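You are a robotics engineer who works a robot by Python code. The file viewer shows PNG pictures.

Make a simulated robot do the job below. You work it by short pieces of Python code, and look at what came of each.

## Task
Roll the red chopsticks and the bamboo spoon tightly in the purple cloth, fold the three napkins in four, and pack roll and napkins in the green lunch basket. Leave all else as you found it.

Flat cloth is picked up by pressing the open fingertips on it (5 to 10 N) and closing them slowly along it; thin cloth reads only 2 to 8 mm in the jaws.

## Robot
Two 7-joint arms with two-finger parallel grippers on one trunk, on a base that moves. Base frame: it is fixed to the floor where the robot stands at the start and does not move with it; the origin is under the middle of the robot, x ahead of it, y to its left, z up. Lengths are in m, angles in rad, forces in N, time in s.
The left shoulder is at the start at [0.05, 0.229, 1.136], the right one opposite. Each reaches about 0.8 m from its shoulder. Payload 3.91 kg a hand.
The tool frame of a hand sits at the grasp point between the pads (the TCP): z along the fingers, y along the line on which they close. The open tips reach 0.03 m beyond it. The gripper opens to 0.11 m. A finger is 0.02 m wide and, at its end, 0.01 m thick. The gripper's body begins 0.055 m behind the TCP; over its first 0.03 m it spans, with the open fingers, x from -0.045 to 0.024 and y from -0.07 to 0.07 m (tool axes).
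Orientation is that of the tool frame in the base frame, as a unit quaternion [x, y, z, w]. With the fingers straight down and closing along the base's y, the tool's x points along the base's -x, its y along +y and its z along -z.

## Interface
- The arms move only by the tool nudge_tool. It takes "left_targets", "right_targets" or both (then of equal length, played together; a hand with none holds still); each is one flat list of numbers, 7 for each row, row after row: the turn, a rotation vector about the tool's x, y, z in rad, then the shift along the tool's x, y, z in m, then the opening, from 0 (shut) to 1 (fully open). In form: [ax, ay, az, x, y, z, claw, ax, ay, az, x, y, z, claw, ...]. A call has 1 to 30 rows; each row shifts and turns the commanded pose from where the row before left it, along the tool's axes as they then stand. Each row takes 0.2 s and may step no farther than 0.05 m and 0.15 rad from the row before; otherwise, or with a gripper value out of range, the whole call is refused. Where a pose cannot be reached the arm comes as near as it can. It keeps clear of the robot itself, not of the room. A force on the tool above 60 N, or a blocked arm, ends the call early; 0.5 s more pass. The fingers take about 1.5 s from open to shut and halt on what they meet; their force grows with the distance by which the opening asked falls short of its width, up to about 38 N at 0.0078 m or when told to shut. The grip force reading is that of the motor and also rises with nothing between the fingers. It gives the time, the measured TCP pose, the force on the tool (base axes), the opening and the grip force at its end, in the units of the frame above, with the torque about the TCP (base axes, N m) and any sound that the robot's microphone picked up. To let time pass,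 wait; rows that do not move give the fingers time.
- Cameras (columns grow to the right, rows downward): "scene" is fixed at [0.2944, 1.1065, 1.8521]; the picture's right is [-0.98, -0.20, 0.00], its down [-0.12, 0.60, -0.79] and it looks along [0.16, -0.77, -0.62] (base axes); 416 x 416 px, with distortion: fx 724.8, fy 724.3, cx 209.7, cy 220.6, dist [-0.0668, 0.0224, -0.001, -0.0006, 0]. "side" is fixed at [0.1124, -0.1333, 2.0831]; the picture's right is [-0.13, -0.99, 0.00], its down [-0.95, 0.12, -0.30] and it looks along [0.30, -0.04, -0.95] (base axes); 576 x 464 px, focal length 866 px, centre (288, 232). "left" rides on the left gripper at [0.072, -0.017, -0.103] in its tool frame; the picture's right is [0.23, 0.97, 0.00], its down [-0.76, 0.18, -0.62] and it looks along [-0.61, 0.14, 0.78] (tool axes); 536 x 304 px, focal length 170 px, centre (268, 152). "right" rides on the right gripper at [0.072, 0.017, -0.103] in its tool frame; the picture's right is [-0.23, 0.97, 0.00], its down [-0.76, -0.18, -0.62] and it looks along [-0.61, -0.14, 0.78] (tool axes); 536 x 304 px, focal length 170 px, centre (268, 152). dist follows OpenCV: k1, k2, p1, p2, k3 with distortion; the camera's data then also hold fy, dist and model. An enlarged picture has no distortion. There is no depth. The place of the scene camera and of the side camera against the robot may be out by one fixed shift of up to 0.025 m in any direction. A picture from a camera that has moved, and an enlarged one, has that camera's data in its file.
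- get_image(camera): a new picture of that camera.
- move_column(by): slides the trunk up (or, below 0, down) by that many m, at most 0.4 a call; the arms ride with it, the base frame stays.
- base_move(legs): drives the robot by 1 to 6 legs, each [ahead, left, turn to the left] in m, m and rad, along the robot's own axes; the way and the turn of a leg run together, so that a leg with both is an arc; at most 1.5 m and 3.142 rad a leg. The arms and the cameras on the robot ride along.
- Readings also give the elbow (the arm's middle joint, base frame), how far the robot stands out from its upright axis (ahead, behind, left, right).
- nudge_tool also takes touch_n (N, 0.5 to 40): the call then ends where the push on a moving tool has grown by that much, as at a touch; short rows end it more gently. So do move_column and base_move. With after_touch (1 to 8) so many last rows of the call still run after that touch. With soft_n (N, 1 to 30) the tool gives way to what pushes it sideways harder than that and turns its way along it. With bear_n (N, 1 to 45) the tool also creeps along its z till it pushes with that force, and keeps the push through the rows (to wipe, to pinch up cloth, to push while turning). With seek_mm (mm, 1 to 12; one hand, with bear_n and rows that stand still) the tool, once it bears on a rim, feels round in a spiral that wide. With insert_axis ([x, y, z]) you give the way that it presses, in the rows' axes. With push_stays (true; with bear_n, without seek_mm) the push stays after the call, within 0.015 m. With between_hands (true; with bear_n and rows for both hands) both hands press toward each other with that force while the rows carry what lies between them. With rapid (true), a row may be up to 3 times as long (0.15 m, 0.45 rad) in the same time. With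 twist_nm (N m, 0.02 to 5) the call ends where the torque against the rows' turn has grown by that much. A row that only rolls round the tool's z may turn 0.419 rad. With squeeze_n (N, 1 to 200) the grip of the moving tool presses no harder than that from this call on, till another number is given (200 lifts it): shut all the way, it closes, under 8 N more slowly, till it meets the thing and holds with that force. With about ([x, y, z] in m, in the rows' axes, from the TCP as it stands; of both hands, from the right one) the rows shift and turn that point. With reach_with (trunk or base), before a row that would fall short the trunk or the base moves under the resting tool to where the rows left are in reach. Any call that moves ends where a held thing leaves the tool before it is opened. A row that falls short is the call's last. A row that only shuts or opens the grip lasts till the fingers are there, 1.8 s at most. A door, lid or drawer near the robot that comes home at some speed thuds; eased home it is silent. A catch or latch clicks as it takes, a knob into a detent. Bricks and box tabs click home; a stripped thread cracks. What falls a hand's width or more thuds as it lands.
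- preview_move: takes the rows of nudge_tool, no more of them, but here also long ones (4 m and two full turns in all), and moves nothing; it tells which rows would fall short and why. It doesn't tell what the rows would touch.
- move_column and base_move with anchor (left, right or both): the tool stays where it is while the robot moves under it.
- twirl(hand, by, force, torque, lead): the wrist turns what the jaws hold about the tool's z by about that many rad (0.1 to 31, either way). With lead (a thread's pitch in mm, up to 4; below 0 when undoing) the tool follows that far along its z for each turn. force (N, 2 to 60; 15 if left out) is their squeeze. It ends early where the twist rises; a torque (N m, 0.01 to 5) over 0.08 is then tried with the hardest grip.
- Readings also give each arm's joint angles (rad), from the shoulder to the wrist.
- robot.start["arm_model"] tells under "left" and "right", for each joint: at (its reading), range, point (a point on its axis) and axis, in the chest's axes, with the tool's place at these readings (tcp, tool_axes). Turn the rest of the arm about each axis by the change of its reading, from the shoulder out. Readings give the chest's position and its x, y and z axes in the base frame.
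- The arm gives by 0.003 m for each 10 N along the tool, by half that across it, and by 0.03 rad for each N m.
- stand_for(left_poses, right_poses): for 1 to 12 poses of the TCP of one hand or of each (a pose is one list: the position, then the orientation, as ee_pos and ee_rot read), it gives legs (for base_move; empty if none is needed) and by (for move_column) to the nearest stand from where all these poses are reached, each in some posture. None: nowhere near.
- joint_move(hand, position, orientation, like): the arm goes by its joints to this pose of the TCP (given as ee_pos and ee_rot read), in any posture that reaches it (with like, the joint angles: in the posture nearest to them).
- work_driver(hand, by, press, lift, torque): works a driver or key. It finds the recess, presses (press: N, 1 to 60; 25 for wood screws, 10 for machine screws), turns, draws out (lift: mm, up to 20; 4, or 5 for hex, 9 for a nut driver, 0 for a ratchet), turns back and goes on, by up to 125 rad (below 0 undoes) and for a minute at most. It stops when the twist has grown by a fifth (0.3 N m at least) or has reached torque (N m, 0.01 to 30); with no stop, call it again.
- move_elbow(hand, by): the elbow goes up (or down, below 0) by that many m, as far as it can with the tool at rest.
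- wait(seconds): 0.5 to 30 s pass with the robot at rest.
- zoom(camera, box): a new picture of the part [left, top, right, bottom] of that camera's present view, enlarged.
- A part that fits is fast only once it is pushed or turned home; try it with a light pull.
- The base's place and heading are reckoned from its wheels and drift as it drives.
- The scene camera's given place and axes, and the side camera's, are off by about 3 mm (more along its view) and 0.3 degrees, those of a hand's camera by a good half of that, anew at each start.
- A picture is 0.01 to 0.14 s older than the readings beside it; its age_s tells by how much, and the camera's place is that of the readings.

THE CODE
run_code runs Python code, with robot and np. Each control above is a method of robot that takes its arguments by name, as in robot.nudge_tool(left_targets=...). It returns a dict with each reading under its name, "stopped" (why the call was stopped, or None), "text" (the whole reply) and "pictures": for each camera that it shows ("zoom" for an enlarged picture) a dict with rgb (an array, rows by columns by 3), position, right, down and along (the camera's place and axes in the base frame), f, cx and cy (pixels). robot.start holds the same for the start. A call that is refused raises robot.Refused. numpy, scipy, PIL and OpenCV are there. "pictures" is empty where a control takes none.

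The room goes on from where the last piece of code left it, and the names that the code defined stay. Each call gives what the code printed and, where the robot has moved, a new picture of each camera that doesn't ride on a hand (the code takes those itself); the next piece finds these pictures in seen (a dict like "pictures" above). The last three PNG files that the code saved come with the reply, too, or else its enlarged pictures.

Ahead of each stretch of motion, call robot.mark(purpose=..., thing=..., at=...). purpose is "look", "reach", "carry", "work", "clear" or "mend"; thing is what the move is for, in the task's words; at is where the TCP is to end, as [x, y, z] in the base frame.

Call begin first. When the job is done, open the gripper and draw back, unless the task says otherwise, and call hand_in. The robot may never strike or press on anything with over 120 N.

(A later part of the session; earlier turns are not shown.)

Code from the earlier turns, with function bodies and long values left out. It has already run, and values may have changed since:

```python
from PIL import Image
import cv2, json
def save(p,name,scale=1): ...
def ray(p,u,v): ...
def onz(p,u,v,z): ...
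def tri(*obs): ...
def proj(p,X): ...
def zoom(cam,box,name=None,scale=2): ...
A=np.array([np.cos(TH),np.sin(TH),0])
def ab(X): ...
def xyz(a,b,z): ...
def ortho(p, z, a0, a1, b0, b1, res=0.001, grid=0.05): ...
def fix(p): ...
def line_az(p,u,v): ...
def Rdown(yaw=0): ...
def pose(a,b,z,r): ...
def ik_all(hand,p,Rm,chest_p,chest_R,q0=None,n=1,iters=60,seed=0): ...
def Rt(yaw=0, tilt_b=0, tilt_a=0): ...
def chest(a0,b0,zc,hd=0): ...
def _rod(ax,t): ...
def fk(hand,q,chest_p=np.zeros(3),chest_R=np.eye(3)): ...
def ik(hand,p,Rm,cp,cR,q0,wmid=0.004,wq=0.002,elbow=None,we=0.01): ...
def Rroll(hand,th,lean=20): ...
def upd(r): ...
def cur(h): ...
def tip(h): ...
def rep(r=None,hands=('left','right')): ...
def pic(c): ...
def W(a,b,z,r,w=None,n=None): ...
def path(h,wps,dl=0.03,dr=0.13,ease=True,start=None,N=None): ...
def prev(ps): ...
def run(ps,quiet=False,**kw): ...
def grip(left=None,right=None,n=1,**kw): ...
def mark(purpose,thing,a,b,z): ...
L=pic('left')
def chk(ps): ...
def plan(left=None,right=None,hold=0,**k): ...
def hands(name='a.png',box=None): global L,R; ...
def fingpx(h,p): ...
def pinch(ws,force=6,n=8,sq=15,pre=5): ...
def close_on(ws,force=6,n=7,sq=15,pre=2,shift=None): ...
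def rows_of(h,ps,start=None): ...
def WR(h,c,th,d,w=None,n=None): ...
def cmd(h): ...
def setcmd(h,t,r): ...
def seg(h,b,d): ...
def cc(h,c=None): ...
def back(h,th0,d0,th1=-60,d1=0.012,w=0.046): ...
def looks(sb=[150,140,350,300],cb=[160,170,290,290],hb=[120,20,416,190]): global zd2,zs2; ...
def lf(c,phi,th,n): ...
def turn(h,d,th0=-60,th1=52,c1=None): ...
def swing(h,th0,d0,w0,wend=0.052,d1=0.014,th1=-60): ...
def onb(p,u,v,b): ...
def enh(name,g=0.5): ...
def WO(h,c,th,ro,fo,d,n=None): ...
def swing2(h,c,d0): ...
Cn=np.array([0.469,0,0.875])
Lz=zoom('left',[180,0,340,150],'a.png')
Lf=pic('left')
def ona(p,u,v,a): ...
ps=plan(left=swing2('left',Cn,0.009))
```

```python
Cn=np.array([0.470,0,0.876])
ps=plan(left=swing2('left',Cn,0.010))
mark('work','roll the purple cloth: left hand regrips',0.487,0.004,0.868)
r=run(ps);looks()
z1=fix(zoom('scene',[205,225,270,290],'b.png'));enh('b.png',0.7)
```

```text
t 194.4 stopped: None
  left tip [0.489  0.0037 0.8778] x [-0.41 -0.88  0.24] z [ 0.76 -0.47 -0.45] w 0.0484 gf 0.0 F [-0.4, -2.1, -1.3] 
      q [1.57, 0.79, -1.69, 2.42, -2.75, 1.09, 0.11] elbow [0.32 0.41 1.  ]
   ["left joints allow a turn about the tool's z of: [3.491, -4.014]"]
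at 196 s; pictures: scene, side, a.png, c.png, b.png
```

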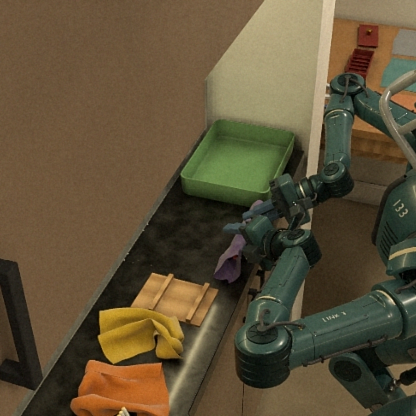

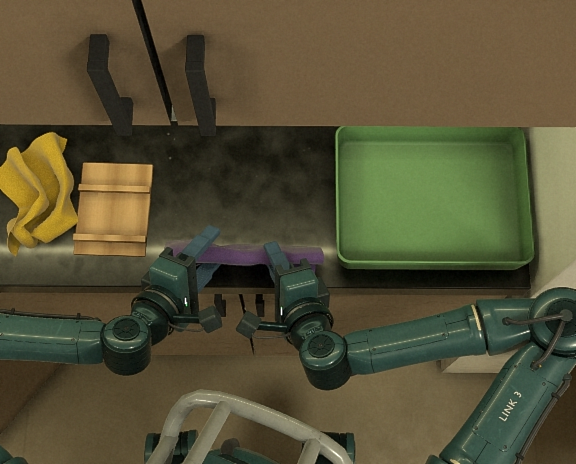

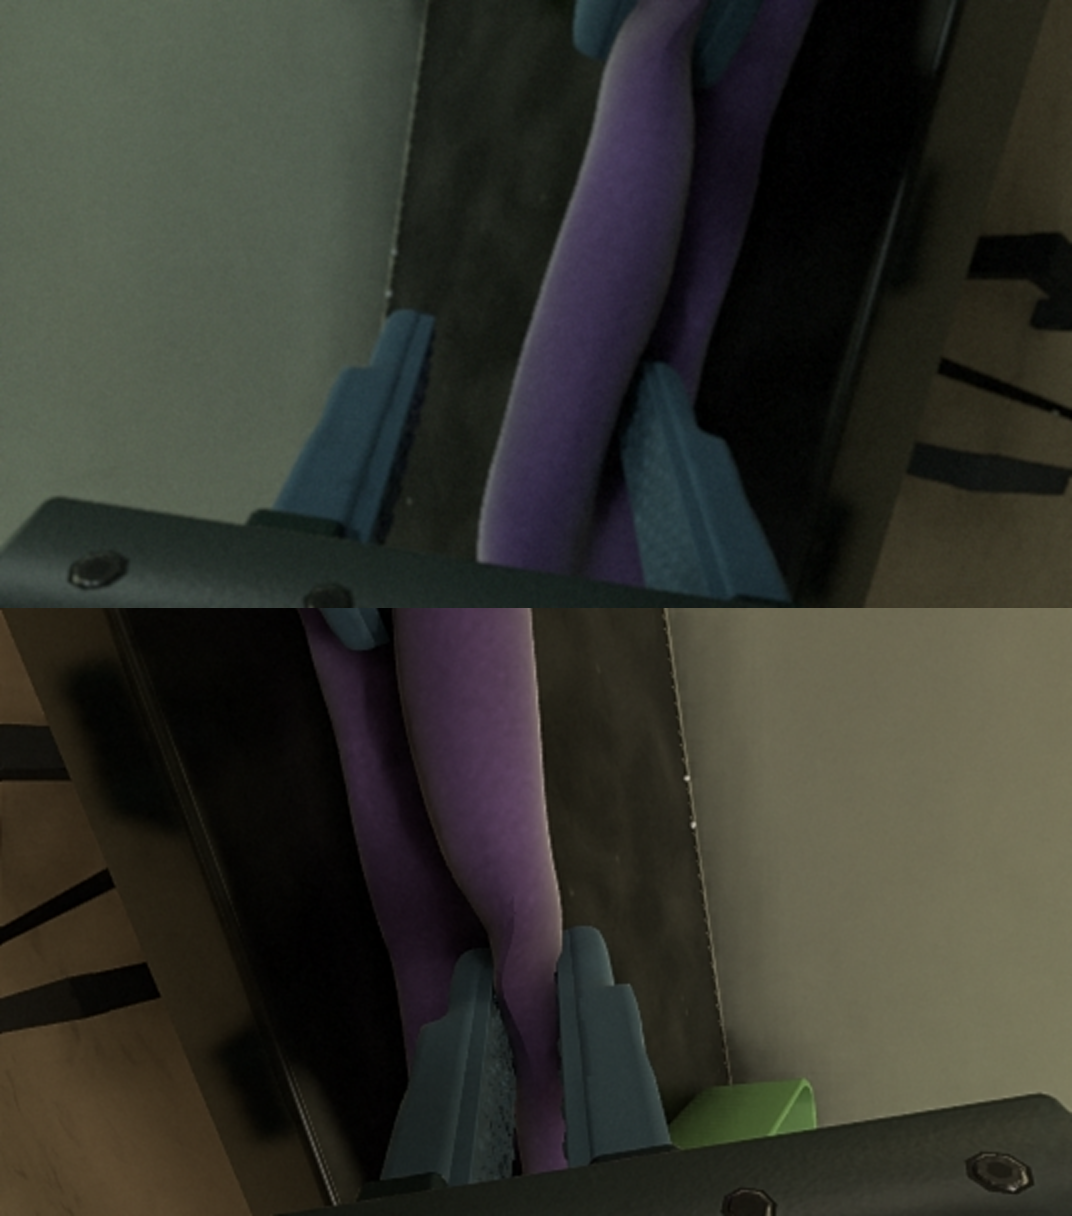

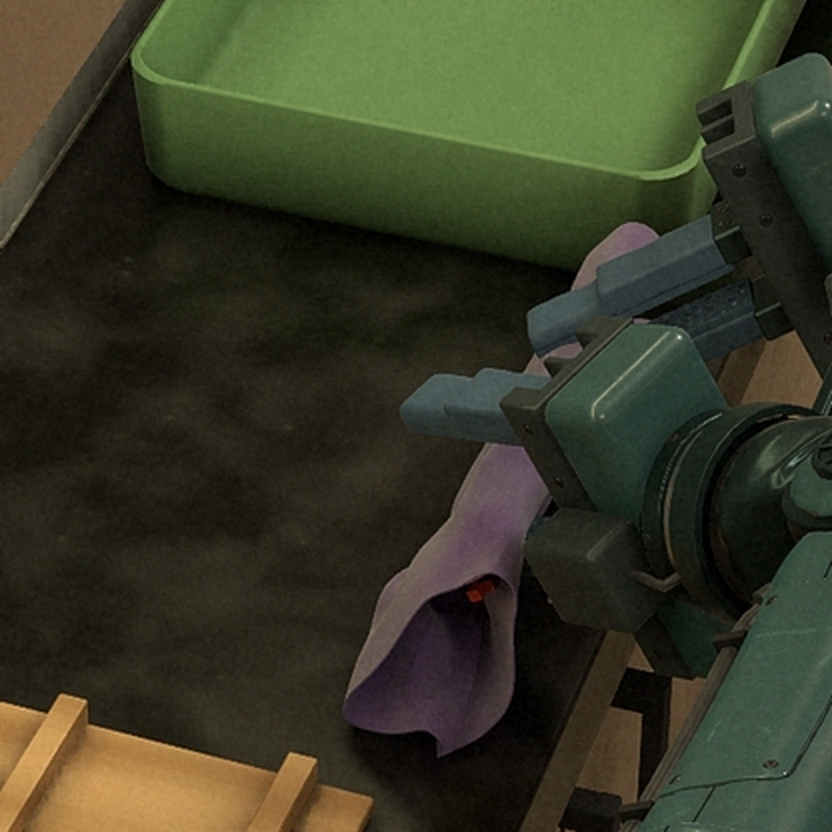

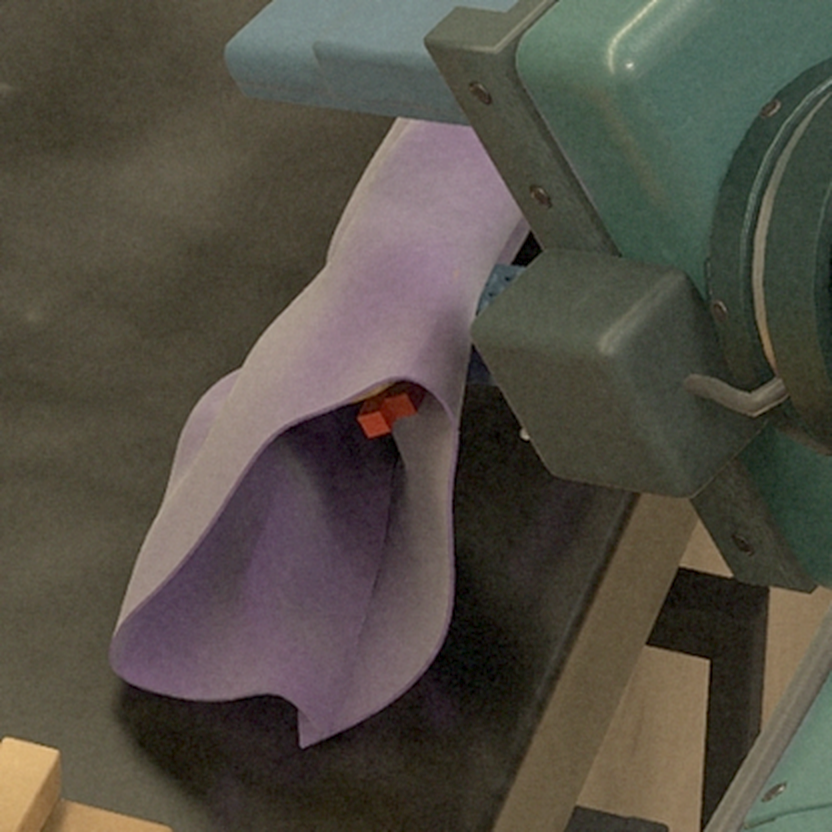

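```python
Cn=np.array([0.469,0,0.875])
lw=[WO('left',Cn,-60,0.016,0.034,-0.035,4),W(0.445,0.075,0.94,Rroll('left',-48,26),0.035,n=5),W(0.55,0.15,0.95,Rroll('left',-10,20),0.012,n=8)]
rw=[WR('right',cc('right',Cn),-60,0.018,0,n=5),WR('right',(0.485,-0.082,0.92),-58,0.018,0,n=5),WR('right',(0.54,-0.082,0.962),-55,0.018,0,n=7)]
ps=plan(left=lw,right=rw);pr=prev(ps)
mark('mend','purple cloth: hang both sheets straight to shift the utensils to its edge',0.555,-0.076,0.944)
if 'every row is in reach' in pr['text']:
    r=run(ps);hands();zd2=fix(zoom('side',[150,140,350,300],'b.png'));zs2=fix(zoom('scene',[160,140,290,290],'c.png'))
```

```text
preview [19, 19] left hand would fall short: row 3, 4, 5 (row 3: joint 4 at its end (1 is at the shoulder); short by 0.007 m and 0.0 rad; another posture of the arm reaches the last pose; with reach_with the robot looks for a place from which the rows are in reach)
at 199 s; pictures: scene, side
```

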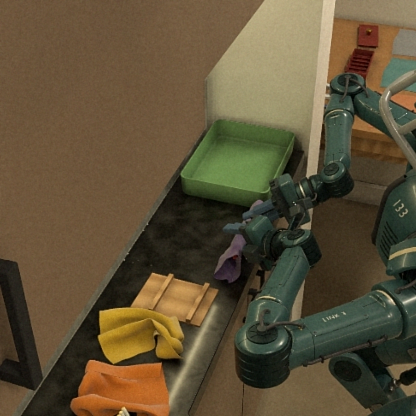

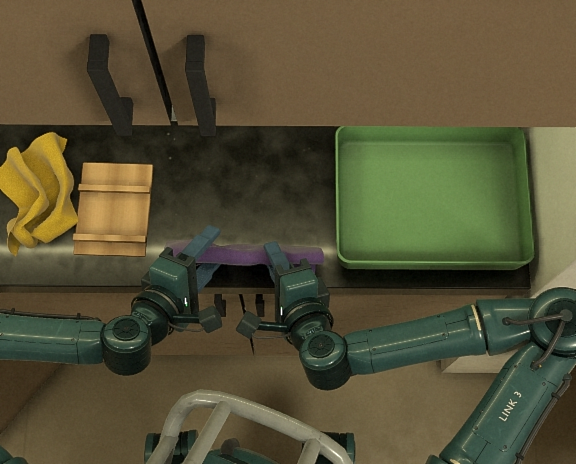

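```python
lw=[WO('left',Cn,-46,0.022,0.030,-0.026,4),W(0.465,0.07,0.945,Rroll('left',-36,26),0.035,n=5),W(0.55,0.15,0.95,Rroll('left',-10,20),0.012,n=8)]
rw=[WR('right',cc('right',Cn),-60,0.018,0,n=6),WR('right',(0.49,-0.082,0.915),-58,0.018,0,n=5),WR('right',(0.54,-0.082,0.962),-55,0.018,0,n=6)]
ps=plan(left=lw,right=rw);pr=prev(ps)
if 'every row is in reach' in pr['text']:
    r=run(ps);hands();zd2=fix(zoom('side',[150,140,350,300],'b.png'));zs2=fix(zoom('scene',[160,140,290,290],'c.png'))
```

```text
preview [19, 19] every row is in reach
t 206.1 stopped: None
  left tip [0.5508 0.1496 0.9496] x [-0.06 -0.94  0.34] z [ 0.17 -0.34 -0.92] w 0.013 gf 0.1 F [0.0, -0.4, 0.0] 
      q [1.89, 0.84, -1.56, 1.61, -1.22, 1.44, -0.8] elbow [0.3  0.42 1.08]
  right tip [ 0.5561 -0.0757  0.9441] x [-0.28  0.94  0.2 ] z [ 0.77  0.34 -0.54] w 0.0121 gf 12.9 F [-3.8, 1.1, -4.1] 
      q [1.86, 0.71, -1.69, 2.17, -2.3, 1.08, -0.02] elbow [ 0.33 -0.45  1.08]
   ["left joints allow a turn about the tool's z of: [2.094, -4.189]", "right joints allow a turn about the tool's z of: [4.014, -3.84]"]
at 208 s; pictures: scene, side, a.png, b.png, c.png
```

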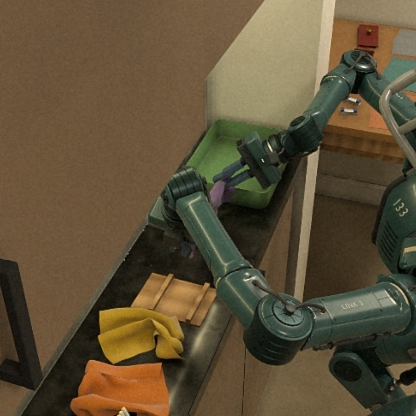

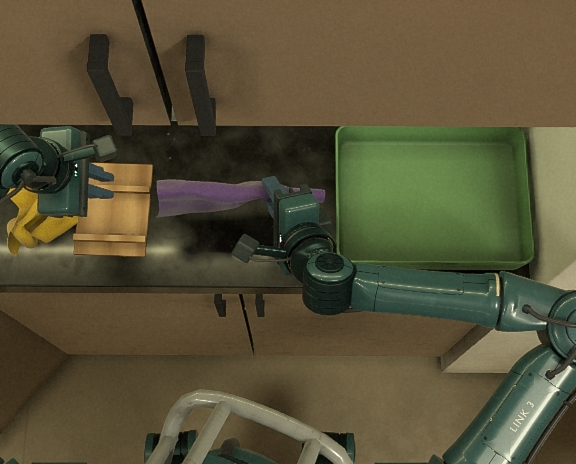

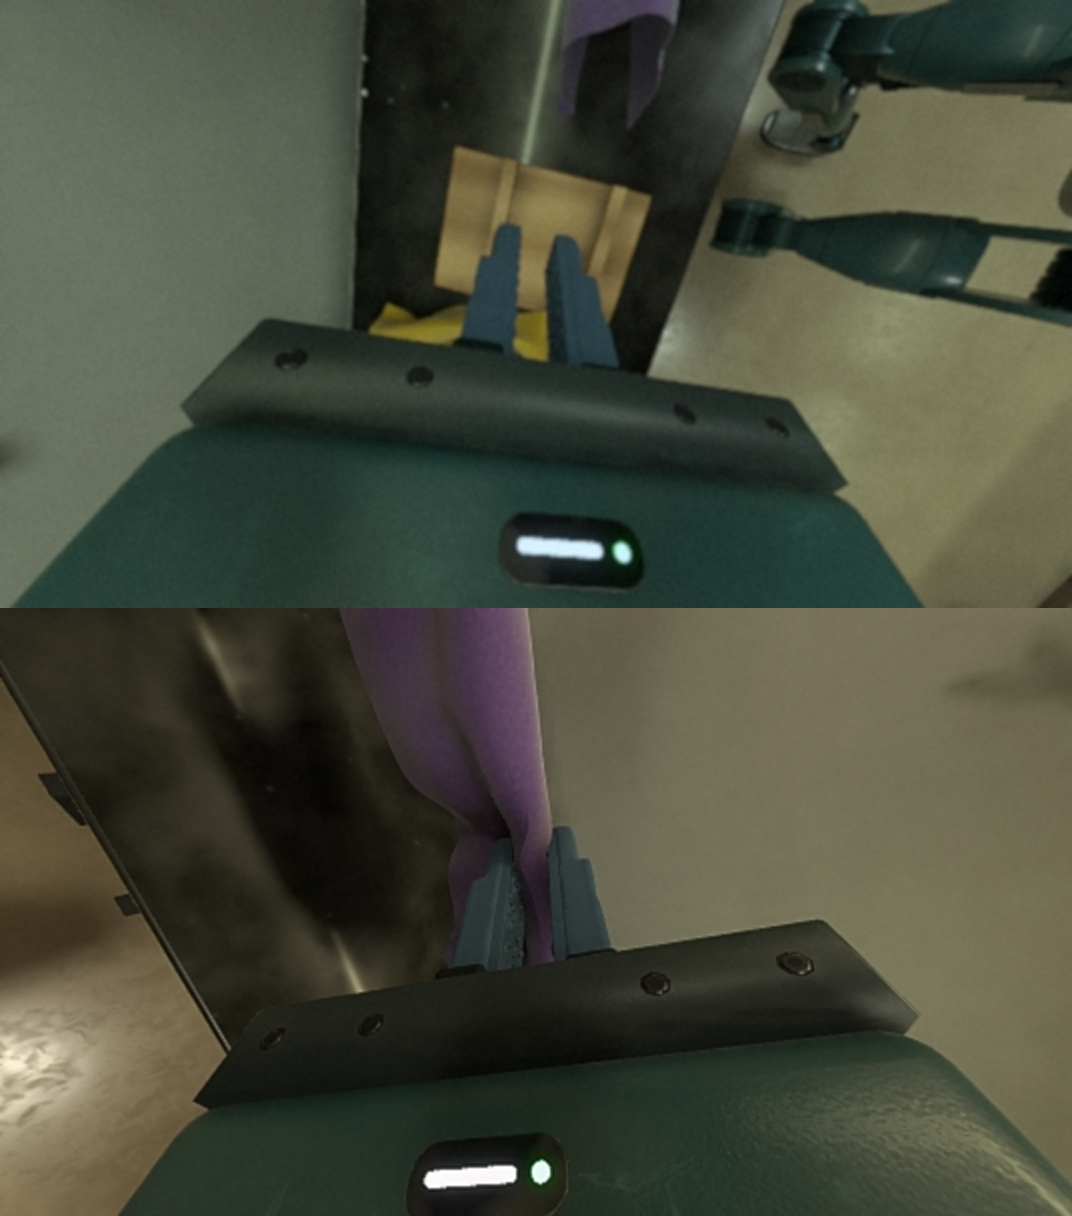

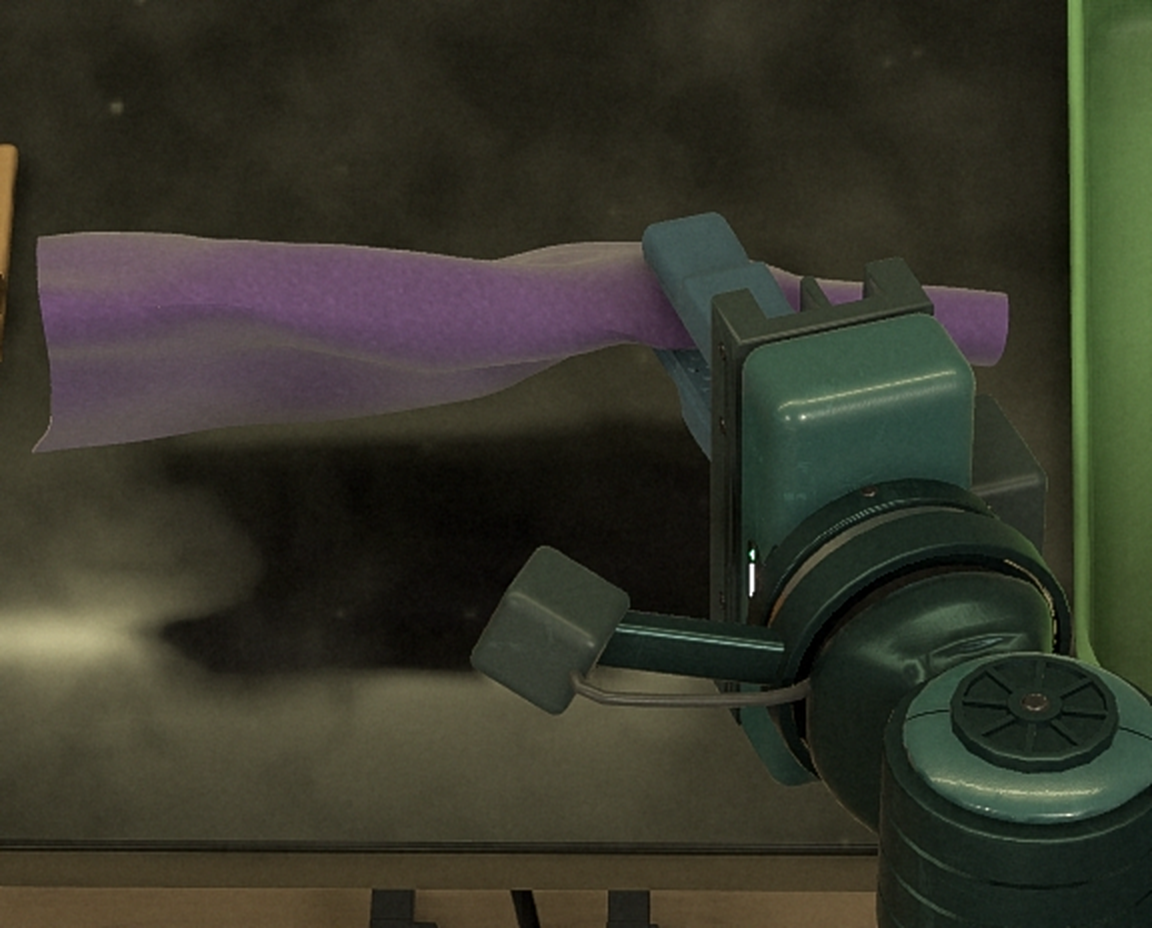

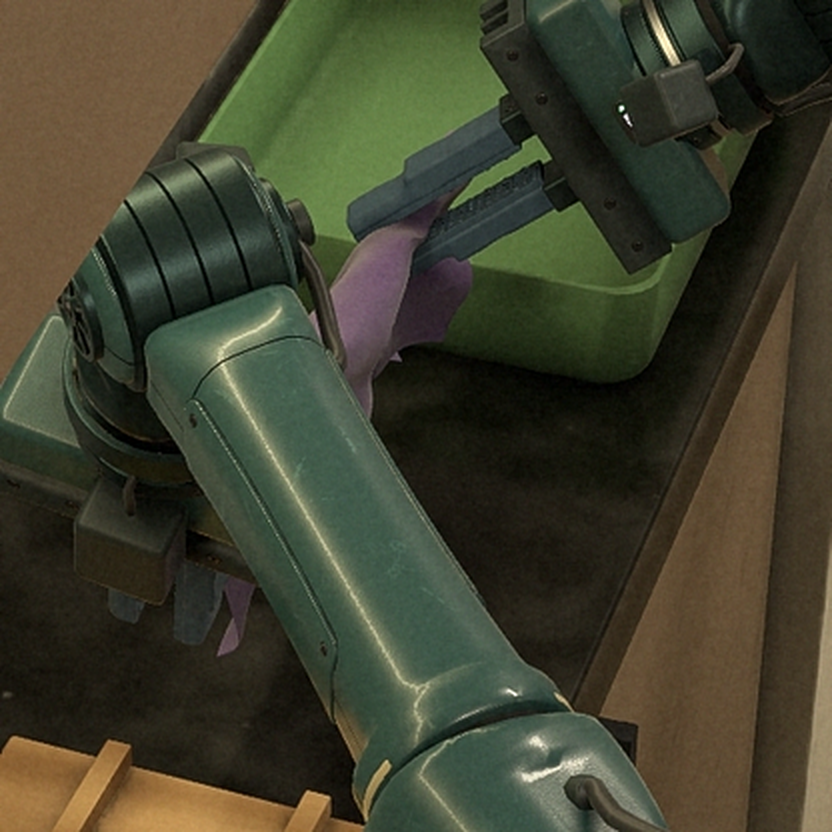

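```python
X=tri((L,315,64),(zd2,17.5,226),(zs2,109.5,327.5));print(X)
for nm,uv in[('rear corner',(315,64)),('front corner',(281.5,58)),('top',(326,6))]:
    print(nm,[np.round(onb(L,*uv,b),3) for b in(0.08,0.09,0.10)])
print('right end', [np.round(onb(zs2,u/2,v/2,-0.15),3) for u,v in[(440,342),(392,360),(402,358),(470,270),(465,183)]])
print('side', [np.round(ab(onz(zd2,u/2,v/2,0.965)),3) for u,v in[(40,238),(45,330),(1005,295),(1000,362)]])
Lz=zoom('left',[240,0,370,80],'a.png');enh('a.png',0.6)
z1=fix(zoom('scene',[200,160,250,215],'b.png'));enh('b.png',0.6)
Rz=zoom('right',[150,0,330,190],'c.png');enh('c.png',0.6)
```

```text
(array([0.5379, 0.0224, 0.8869]), [0.0149, 0.0059, 0.0198])
rear corner [array([0.517, 0.08 , 0.876]), array([0.522, 0.09 , 0.923]), array([0.527, 0.1  , 0.97 ])]
front corner [array([0.557, 0.08 , 0.868]), array([0.554, 0.09 , 0.917]), array([0.55 , 0.1  , 0.966])]
top [array([0.532, 0.08 , 0.998]), array([0.534, 0.09 , 1.02 ]), array([0.536, 0.1  , 1.041])]
right end [array([ 0.54 , -0.15 ,  0.858]), array([ 0.561, -0.15 ,  0.844]), array([ 0.557, -0.15 ,  0.846]), array([ 0.528, -0.15 ,  0.898]), array([ 0.531, -0.15 ,  0.941])]
side [array([0.553, 0.078, 0.965]), array([0.53 , 0.076, 0.965]), array([ 0.538, -0.154,  0.965]), array([ 0.521, -0.153,  0.965])]
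at 212 s; pictures: a.png, b.png, c.png
```

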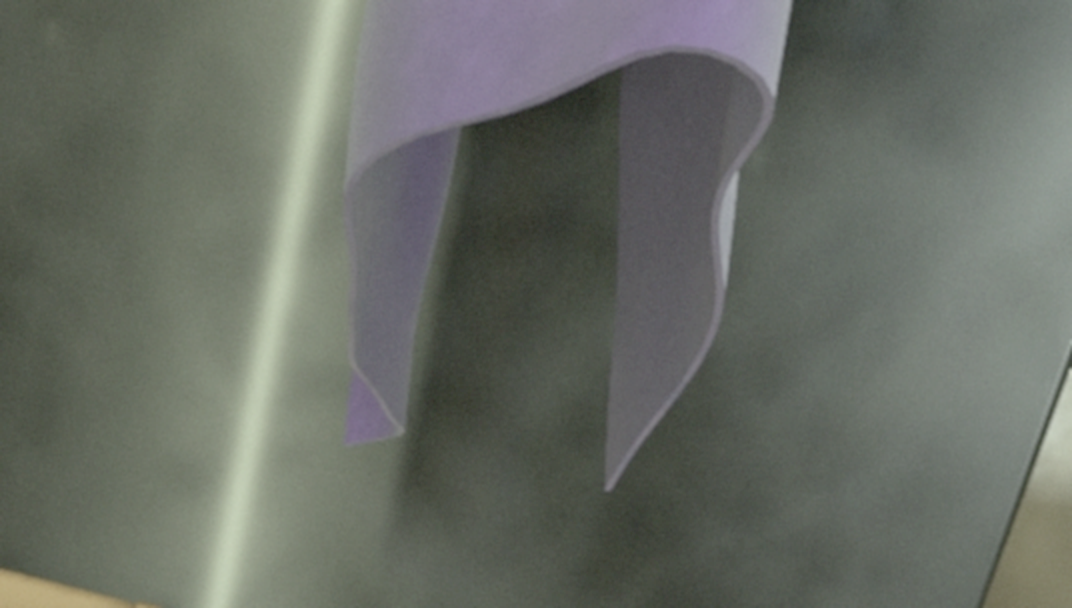

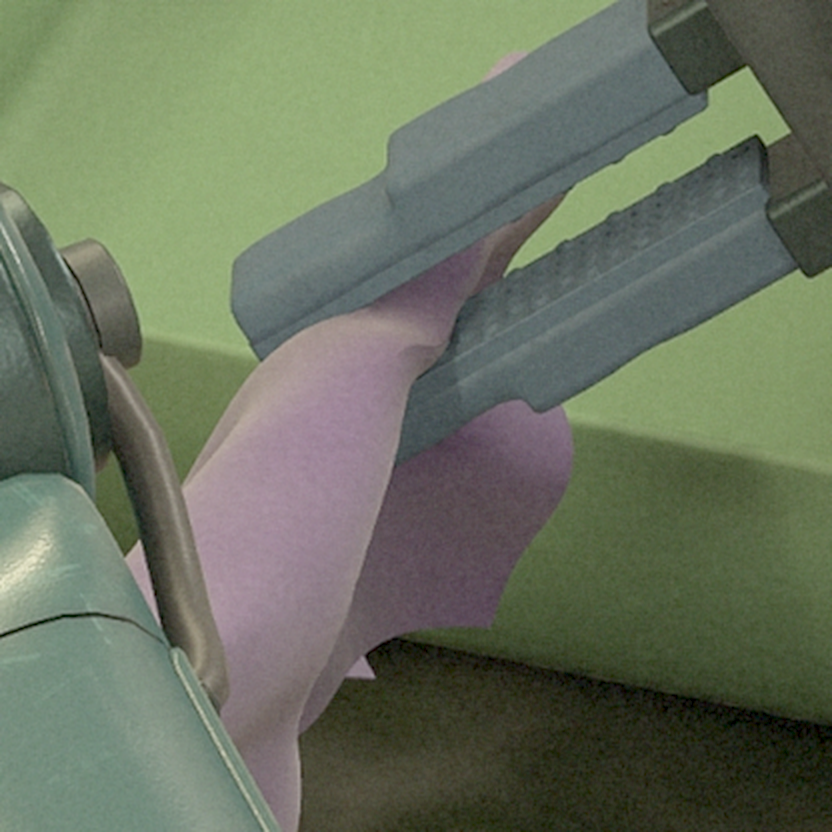

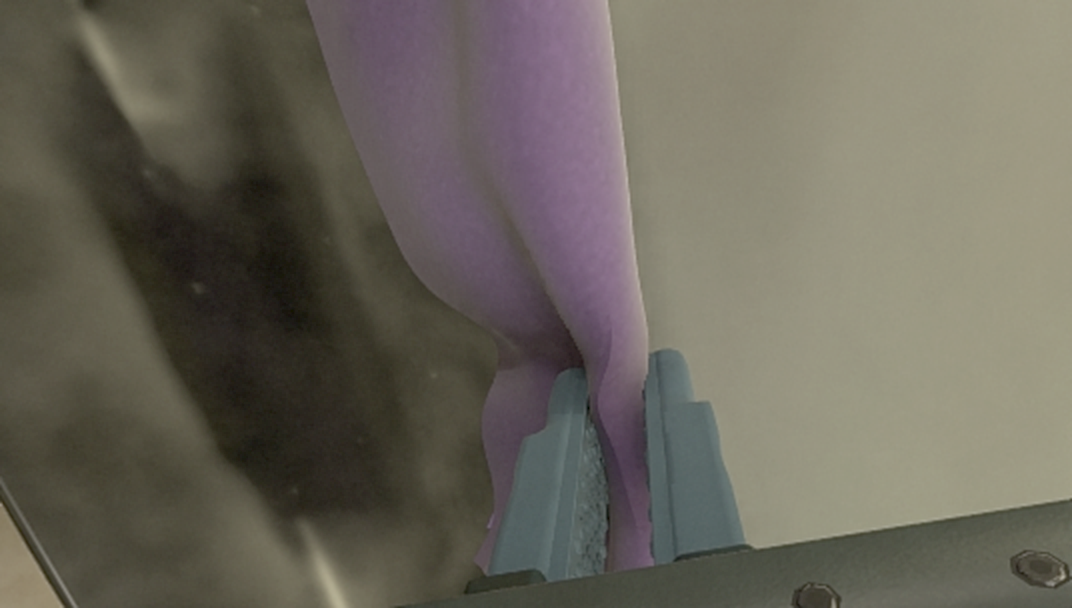

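```python
rw=[WR('right',(0.505,-0.082,0.925),-55,0.018,0,n=6),WR('right',(0.473,-0.082,0.886),-55,0.018,0,n=7),WR('right',(0.473,-0.082,0.886),-55,0.018,0,n=3)]
lw=[W(0.565,0.12,0.945,Rroll('left',-2,18),0.004,n=6),W(0.56,0.03,0.90,Rroll('left',8,14),0.0,n=6),W(0.535,-0.03,0.852,Rroll('left',12,12),0.0,n=4)]
ps=plan(left=lw,right=rw);pr=prev(ps)
mark('mend','purple cloth: lay the ends of both sheets on the counter',0.488,-0.076,0.868)
if 'every row is in reach' in pr['text']:
    r=run(ps);looks()
```

```text
preview [18, 18] every row is in reach
t 218.7 stopped: None
  left tip [ 0.5346 -0.0297  0.8519] x [ 0.04 -0.98  0.2 ] z [-0.2  -0.21 -0.96] w 0.0 gf 0.1 F [-0.1, 0.7, 0.5] 
      q [1.74, 0.22, -1.66, 1.19, -1.11, 1.53, -0.6] elbow [0.39 0.25 1.05]
  right tip [ 0.4902 -0.0772  0.8669] x [-0.28  0.94  0.2 ] z [ 0.77  0.34 -0.54] w 0.0121 gf 13.7 F [-2.9, 1.1, -3.4] 
      q [1.7, 0.72, -1.79, 2.41, -2.63, 1.23, 0.21] elbow [ 0.33 -0.45  1.03]
   ["left joints allow a turn about the tool's z of: [2.443, -4.014]", "right joints allow a turn about the tool's z of: [3.665, -4.014]"]
at 220 s; pictures: scene, side, a.png, b.png, c.png
```

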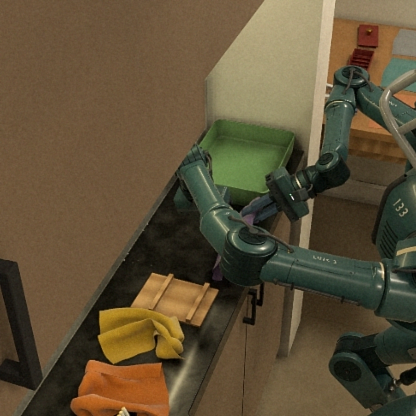

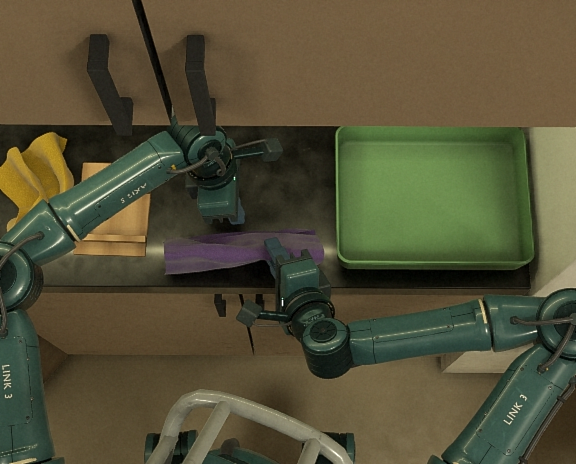

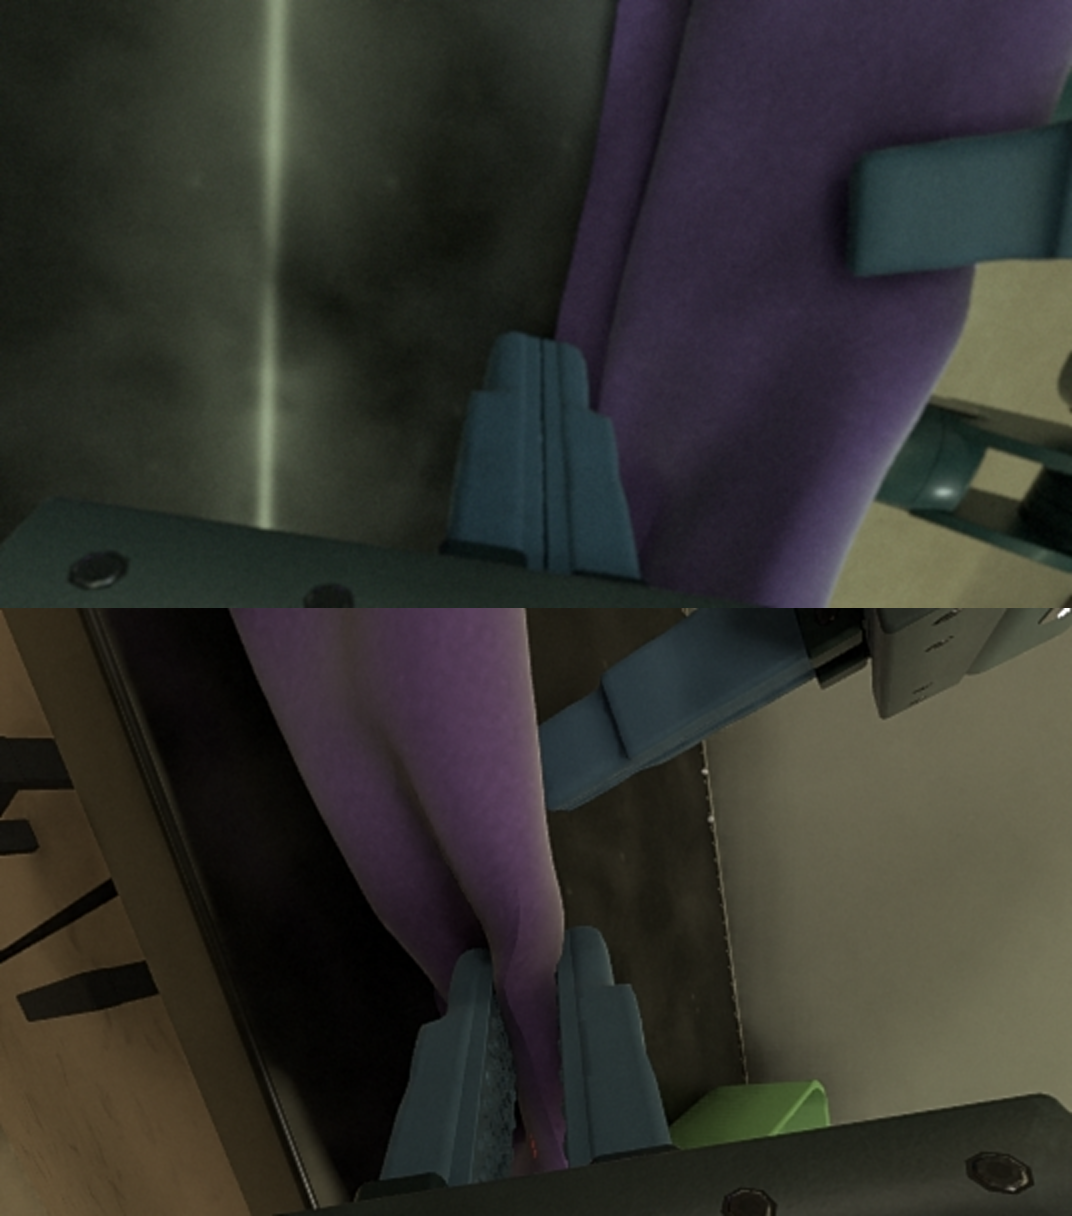

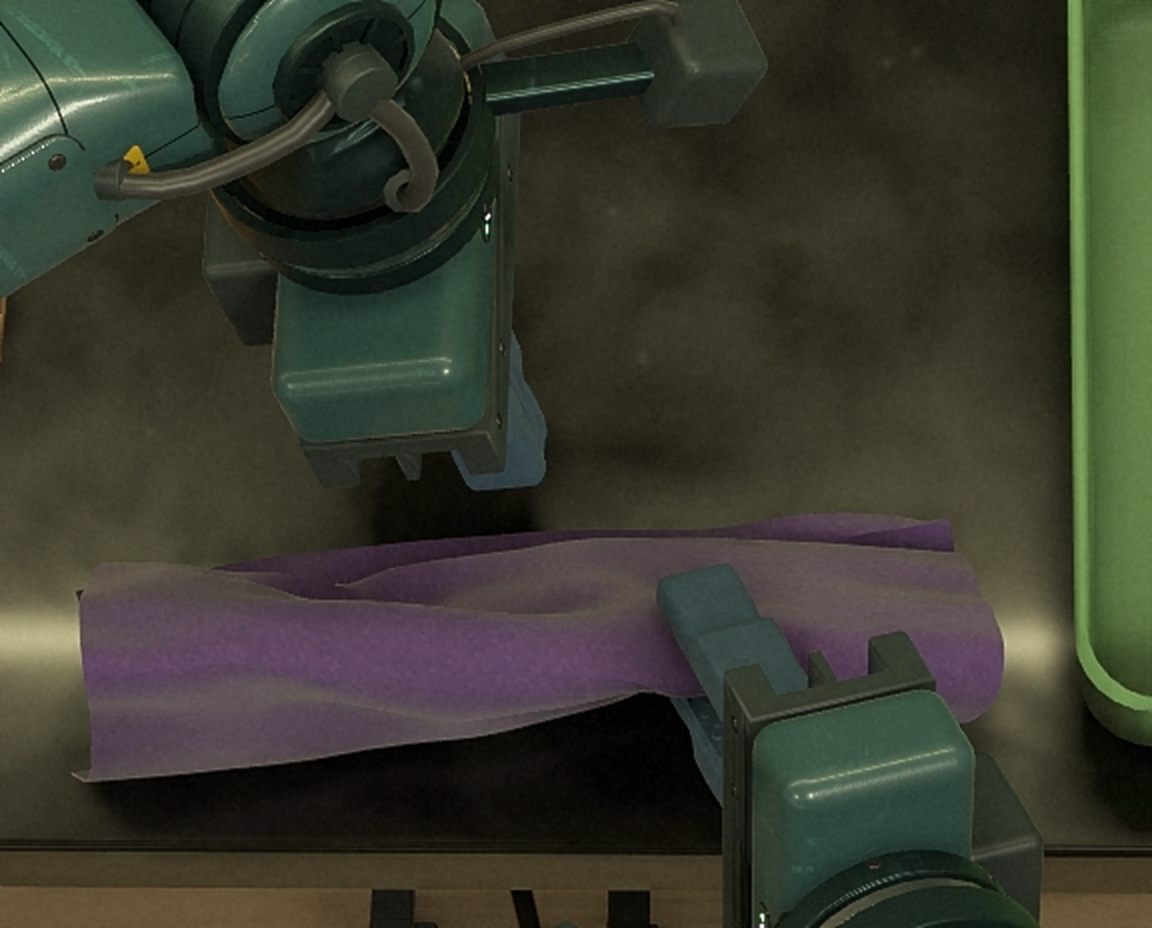

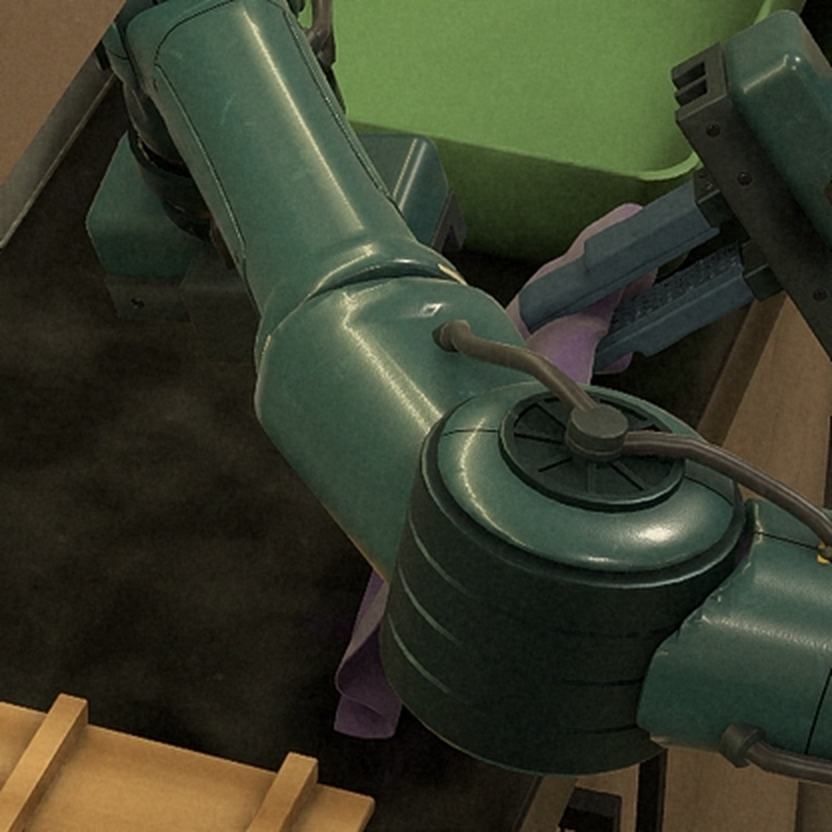

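```python
z1=fix(zoom('scene',[200,255,235,290],'a.png'));enh('a.png',0.6)
z2=fix(zoom('side',[240,210,336,287],'b.png'));enh('b.png',0.6)
Lf=pic('left');Image.fromarray(cv2.resize(Lf['rgb'],None,fx=2,fy=2,interpolation=cv2.INTER_CUBIC)).save('c.png');enh('c.png',0.5)
for uv in[(615,3),(590,180),(556,335),(690,3),(640,210),(600,400)]:print(uv,np.round(ab(onz(L,uv[0]/2,uv[1]/2,0.8265)),3),np.round(ab(onz(L,uv[0]/2,uv[1]/2,0.84)),3))
for uv in[(78,593),(220,568),(500,535),(800,515),(950,521)]:print(uv,np.round(ab(onz(zd2,uv[0]/2,uv[1]/2,0.8265)),3))
```

```text
(615, 3) [ 0.528 -0.111  0.826] [ 0.532 -0.107  0.84 ]
(590, 180) [ 0.523 -0.074  0.826] [ 0.528 -0.074  0.84 ]
(556, 335) [ 0.523 -0.033  0.826] [ 0.527 -0.036  0.84 ]
(690, 3) [ 0.509 -0.115  0.826] [ 0.515 -0.112  0.84 ]
(640, 210) [ 0.508 -0.07   0.826] [ 0.514 -0.07   0.84 ]
(600, 400) [ 0.503 -0.015  0.826] [ 0.51 -0.02  0.84]
(78, 593) [0.505 0.086 0.826]
(220, 568) [0.512 0.049 0.826]
(500, 535) [ 0.521 -0.025  0.826]
(800, 515) [ 0.527 -0.105  0.826]
(950, 521) [ 0.525 -0.145  0.826]
at 225 s; pictures: a.png, b.png, c.png
```

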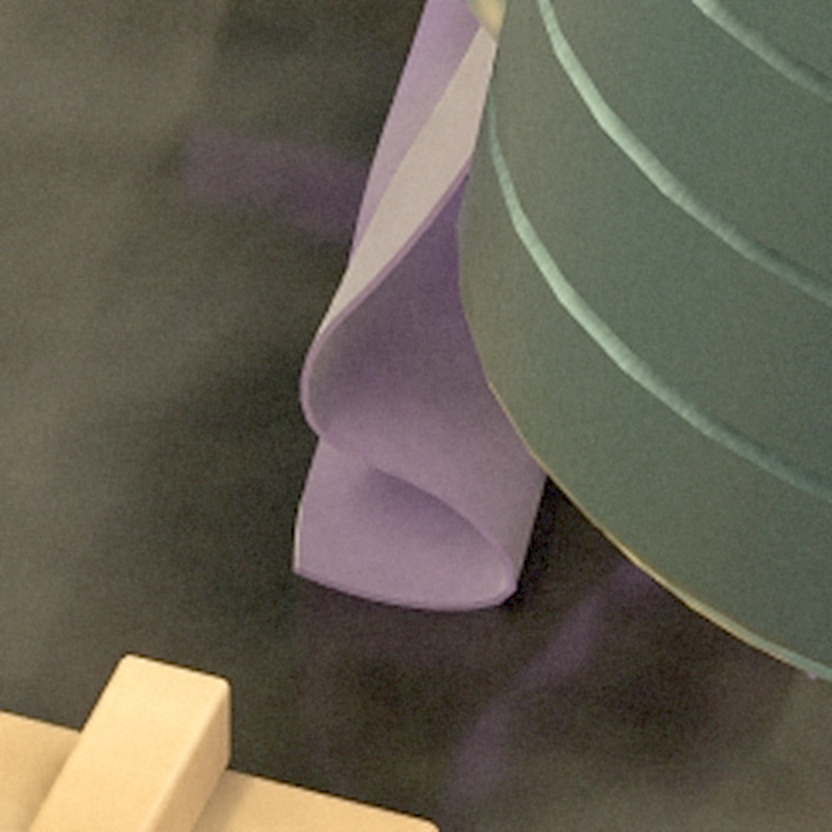

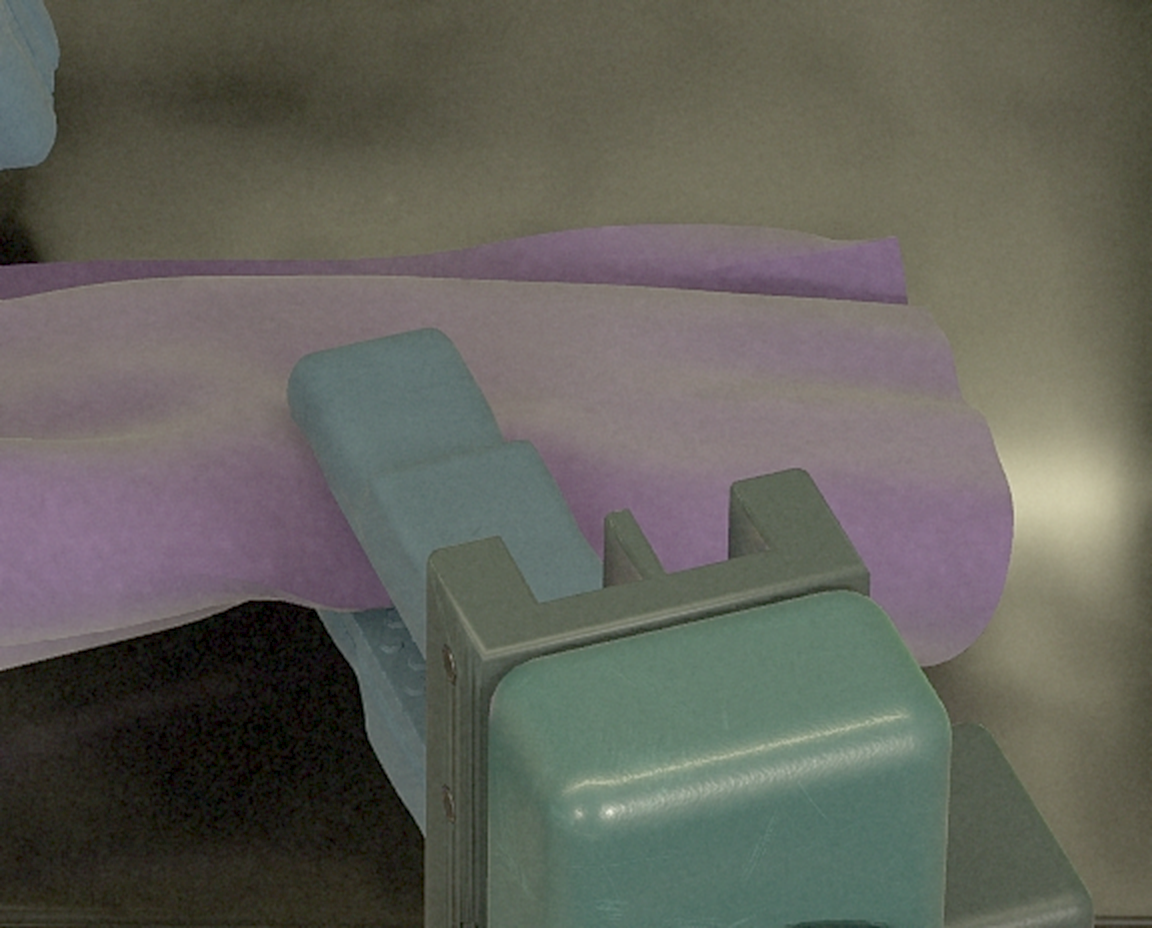

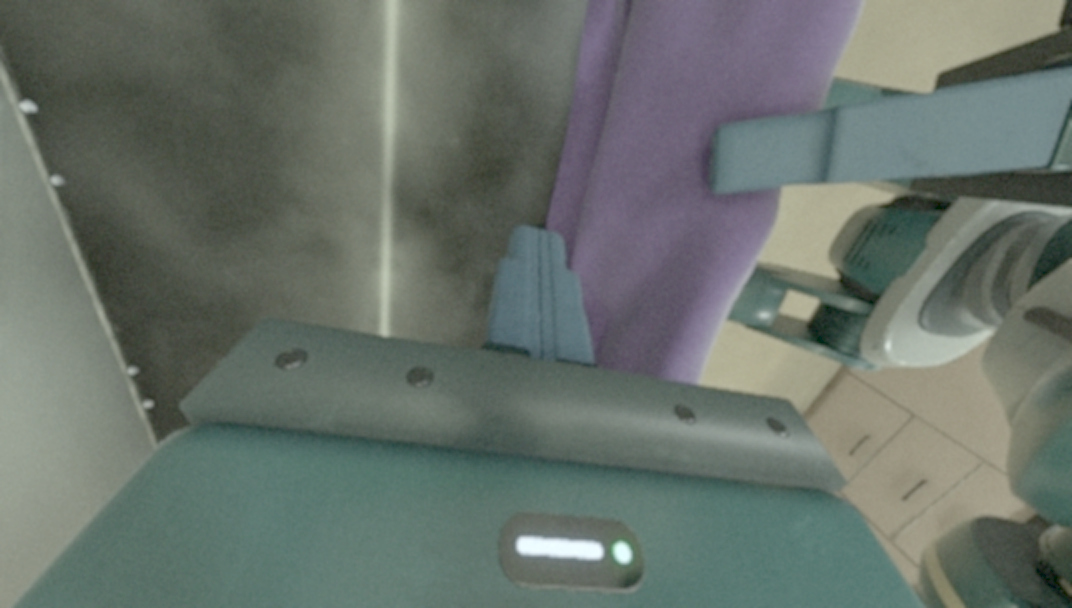

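```python
mark('mend','purple cloth: press the long end and draw it out',0.55,-0.03,0.83)
Rp_=Rroll('left',20,12)
r=run(plan(left=[W(0.520,-0.032,0.837,Rp_,0,n=4),W(0.505,-0.032,0.8335,Rp_,0,n=3)]))
r=run(plan(left=[W(0.5045,-0.032,0.826,Rp_,0,n=4)]),touch_n=2)
tl=tip('left');print(tl)
hands(box=[120,20,416,190])
```

```text
t 227.4 stopped: None
  left tip [ 0.5048 -0.032   0.8338] x [ 0.07 -0.98  0.19] z [-0.33 -0.21 -0.92] w 0.0 gf 0.1 F [-0.1, 0.8, 0.5] 
      q [1.68, 0.22, -1.66, 1.2, -1.04, 1.57, -0.56] elbow [0.39 0.25 1.04]
   ["left joints allow a turn about the tool's z of: [2.443, -4.014]"]
t 228.8 stopped: stopped in row 4 (left hand): the force on the tool changed by as much as was asked; the commanded pose now lies on the row's line, as far along as the tool got
  left tip [ 0.5052 -0.032   0.8316] x [ 0.07 -0.98  0.19] z [-0.33 -0.21 -0.92] w 0.0 gf 0.1 F [-0.2, 1.0, 1.2] 
      q [1.68, 0.22, -1.66, 1.2, -1.05, 1.57, -0.57] elbow [0.39 0.25 1.04]
   ["left joints allow a turn about the tool's z of: [2.443, -4.014]", "stopped in row 4 (left hand): the force on the tool changed by as much as was asked; the commanded pose now lies on the row's line, as far along as the tool got"]
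[ 0.50518571 -0.03203417  0.83161956]
at 229 s; pictures: scene, side, a.png
```

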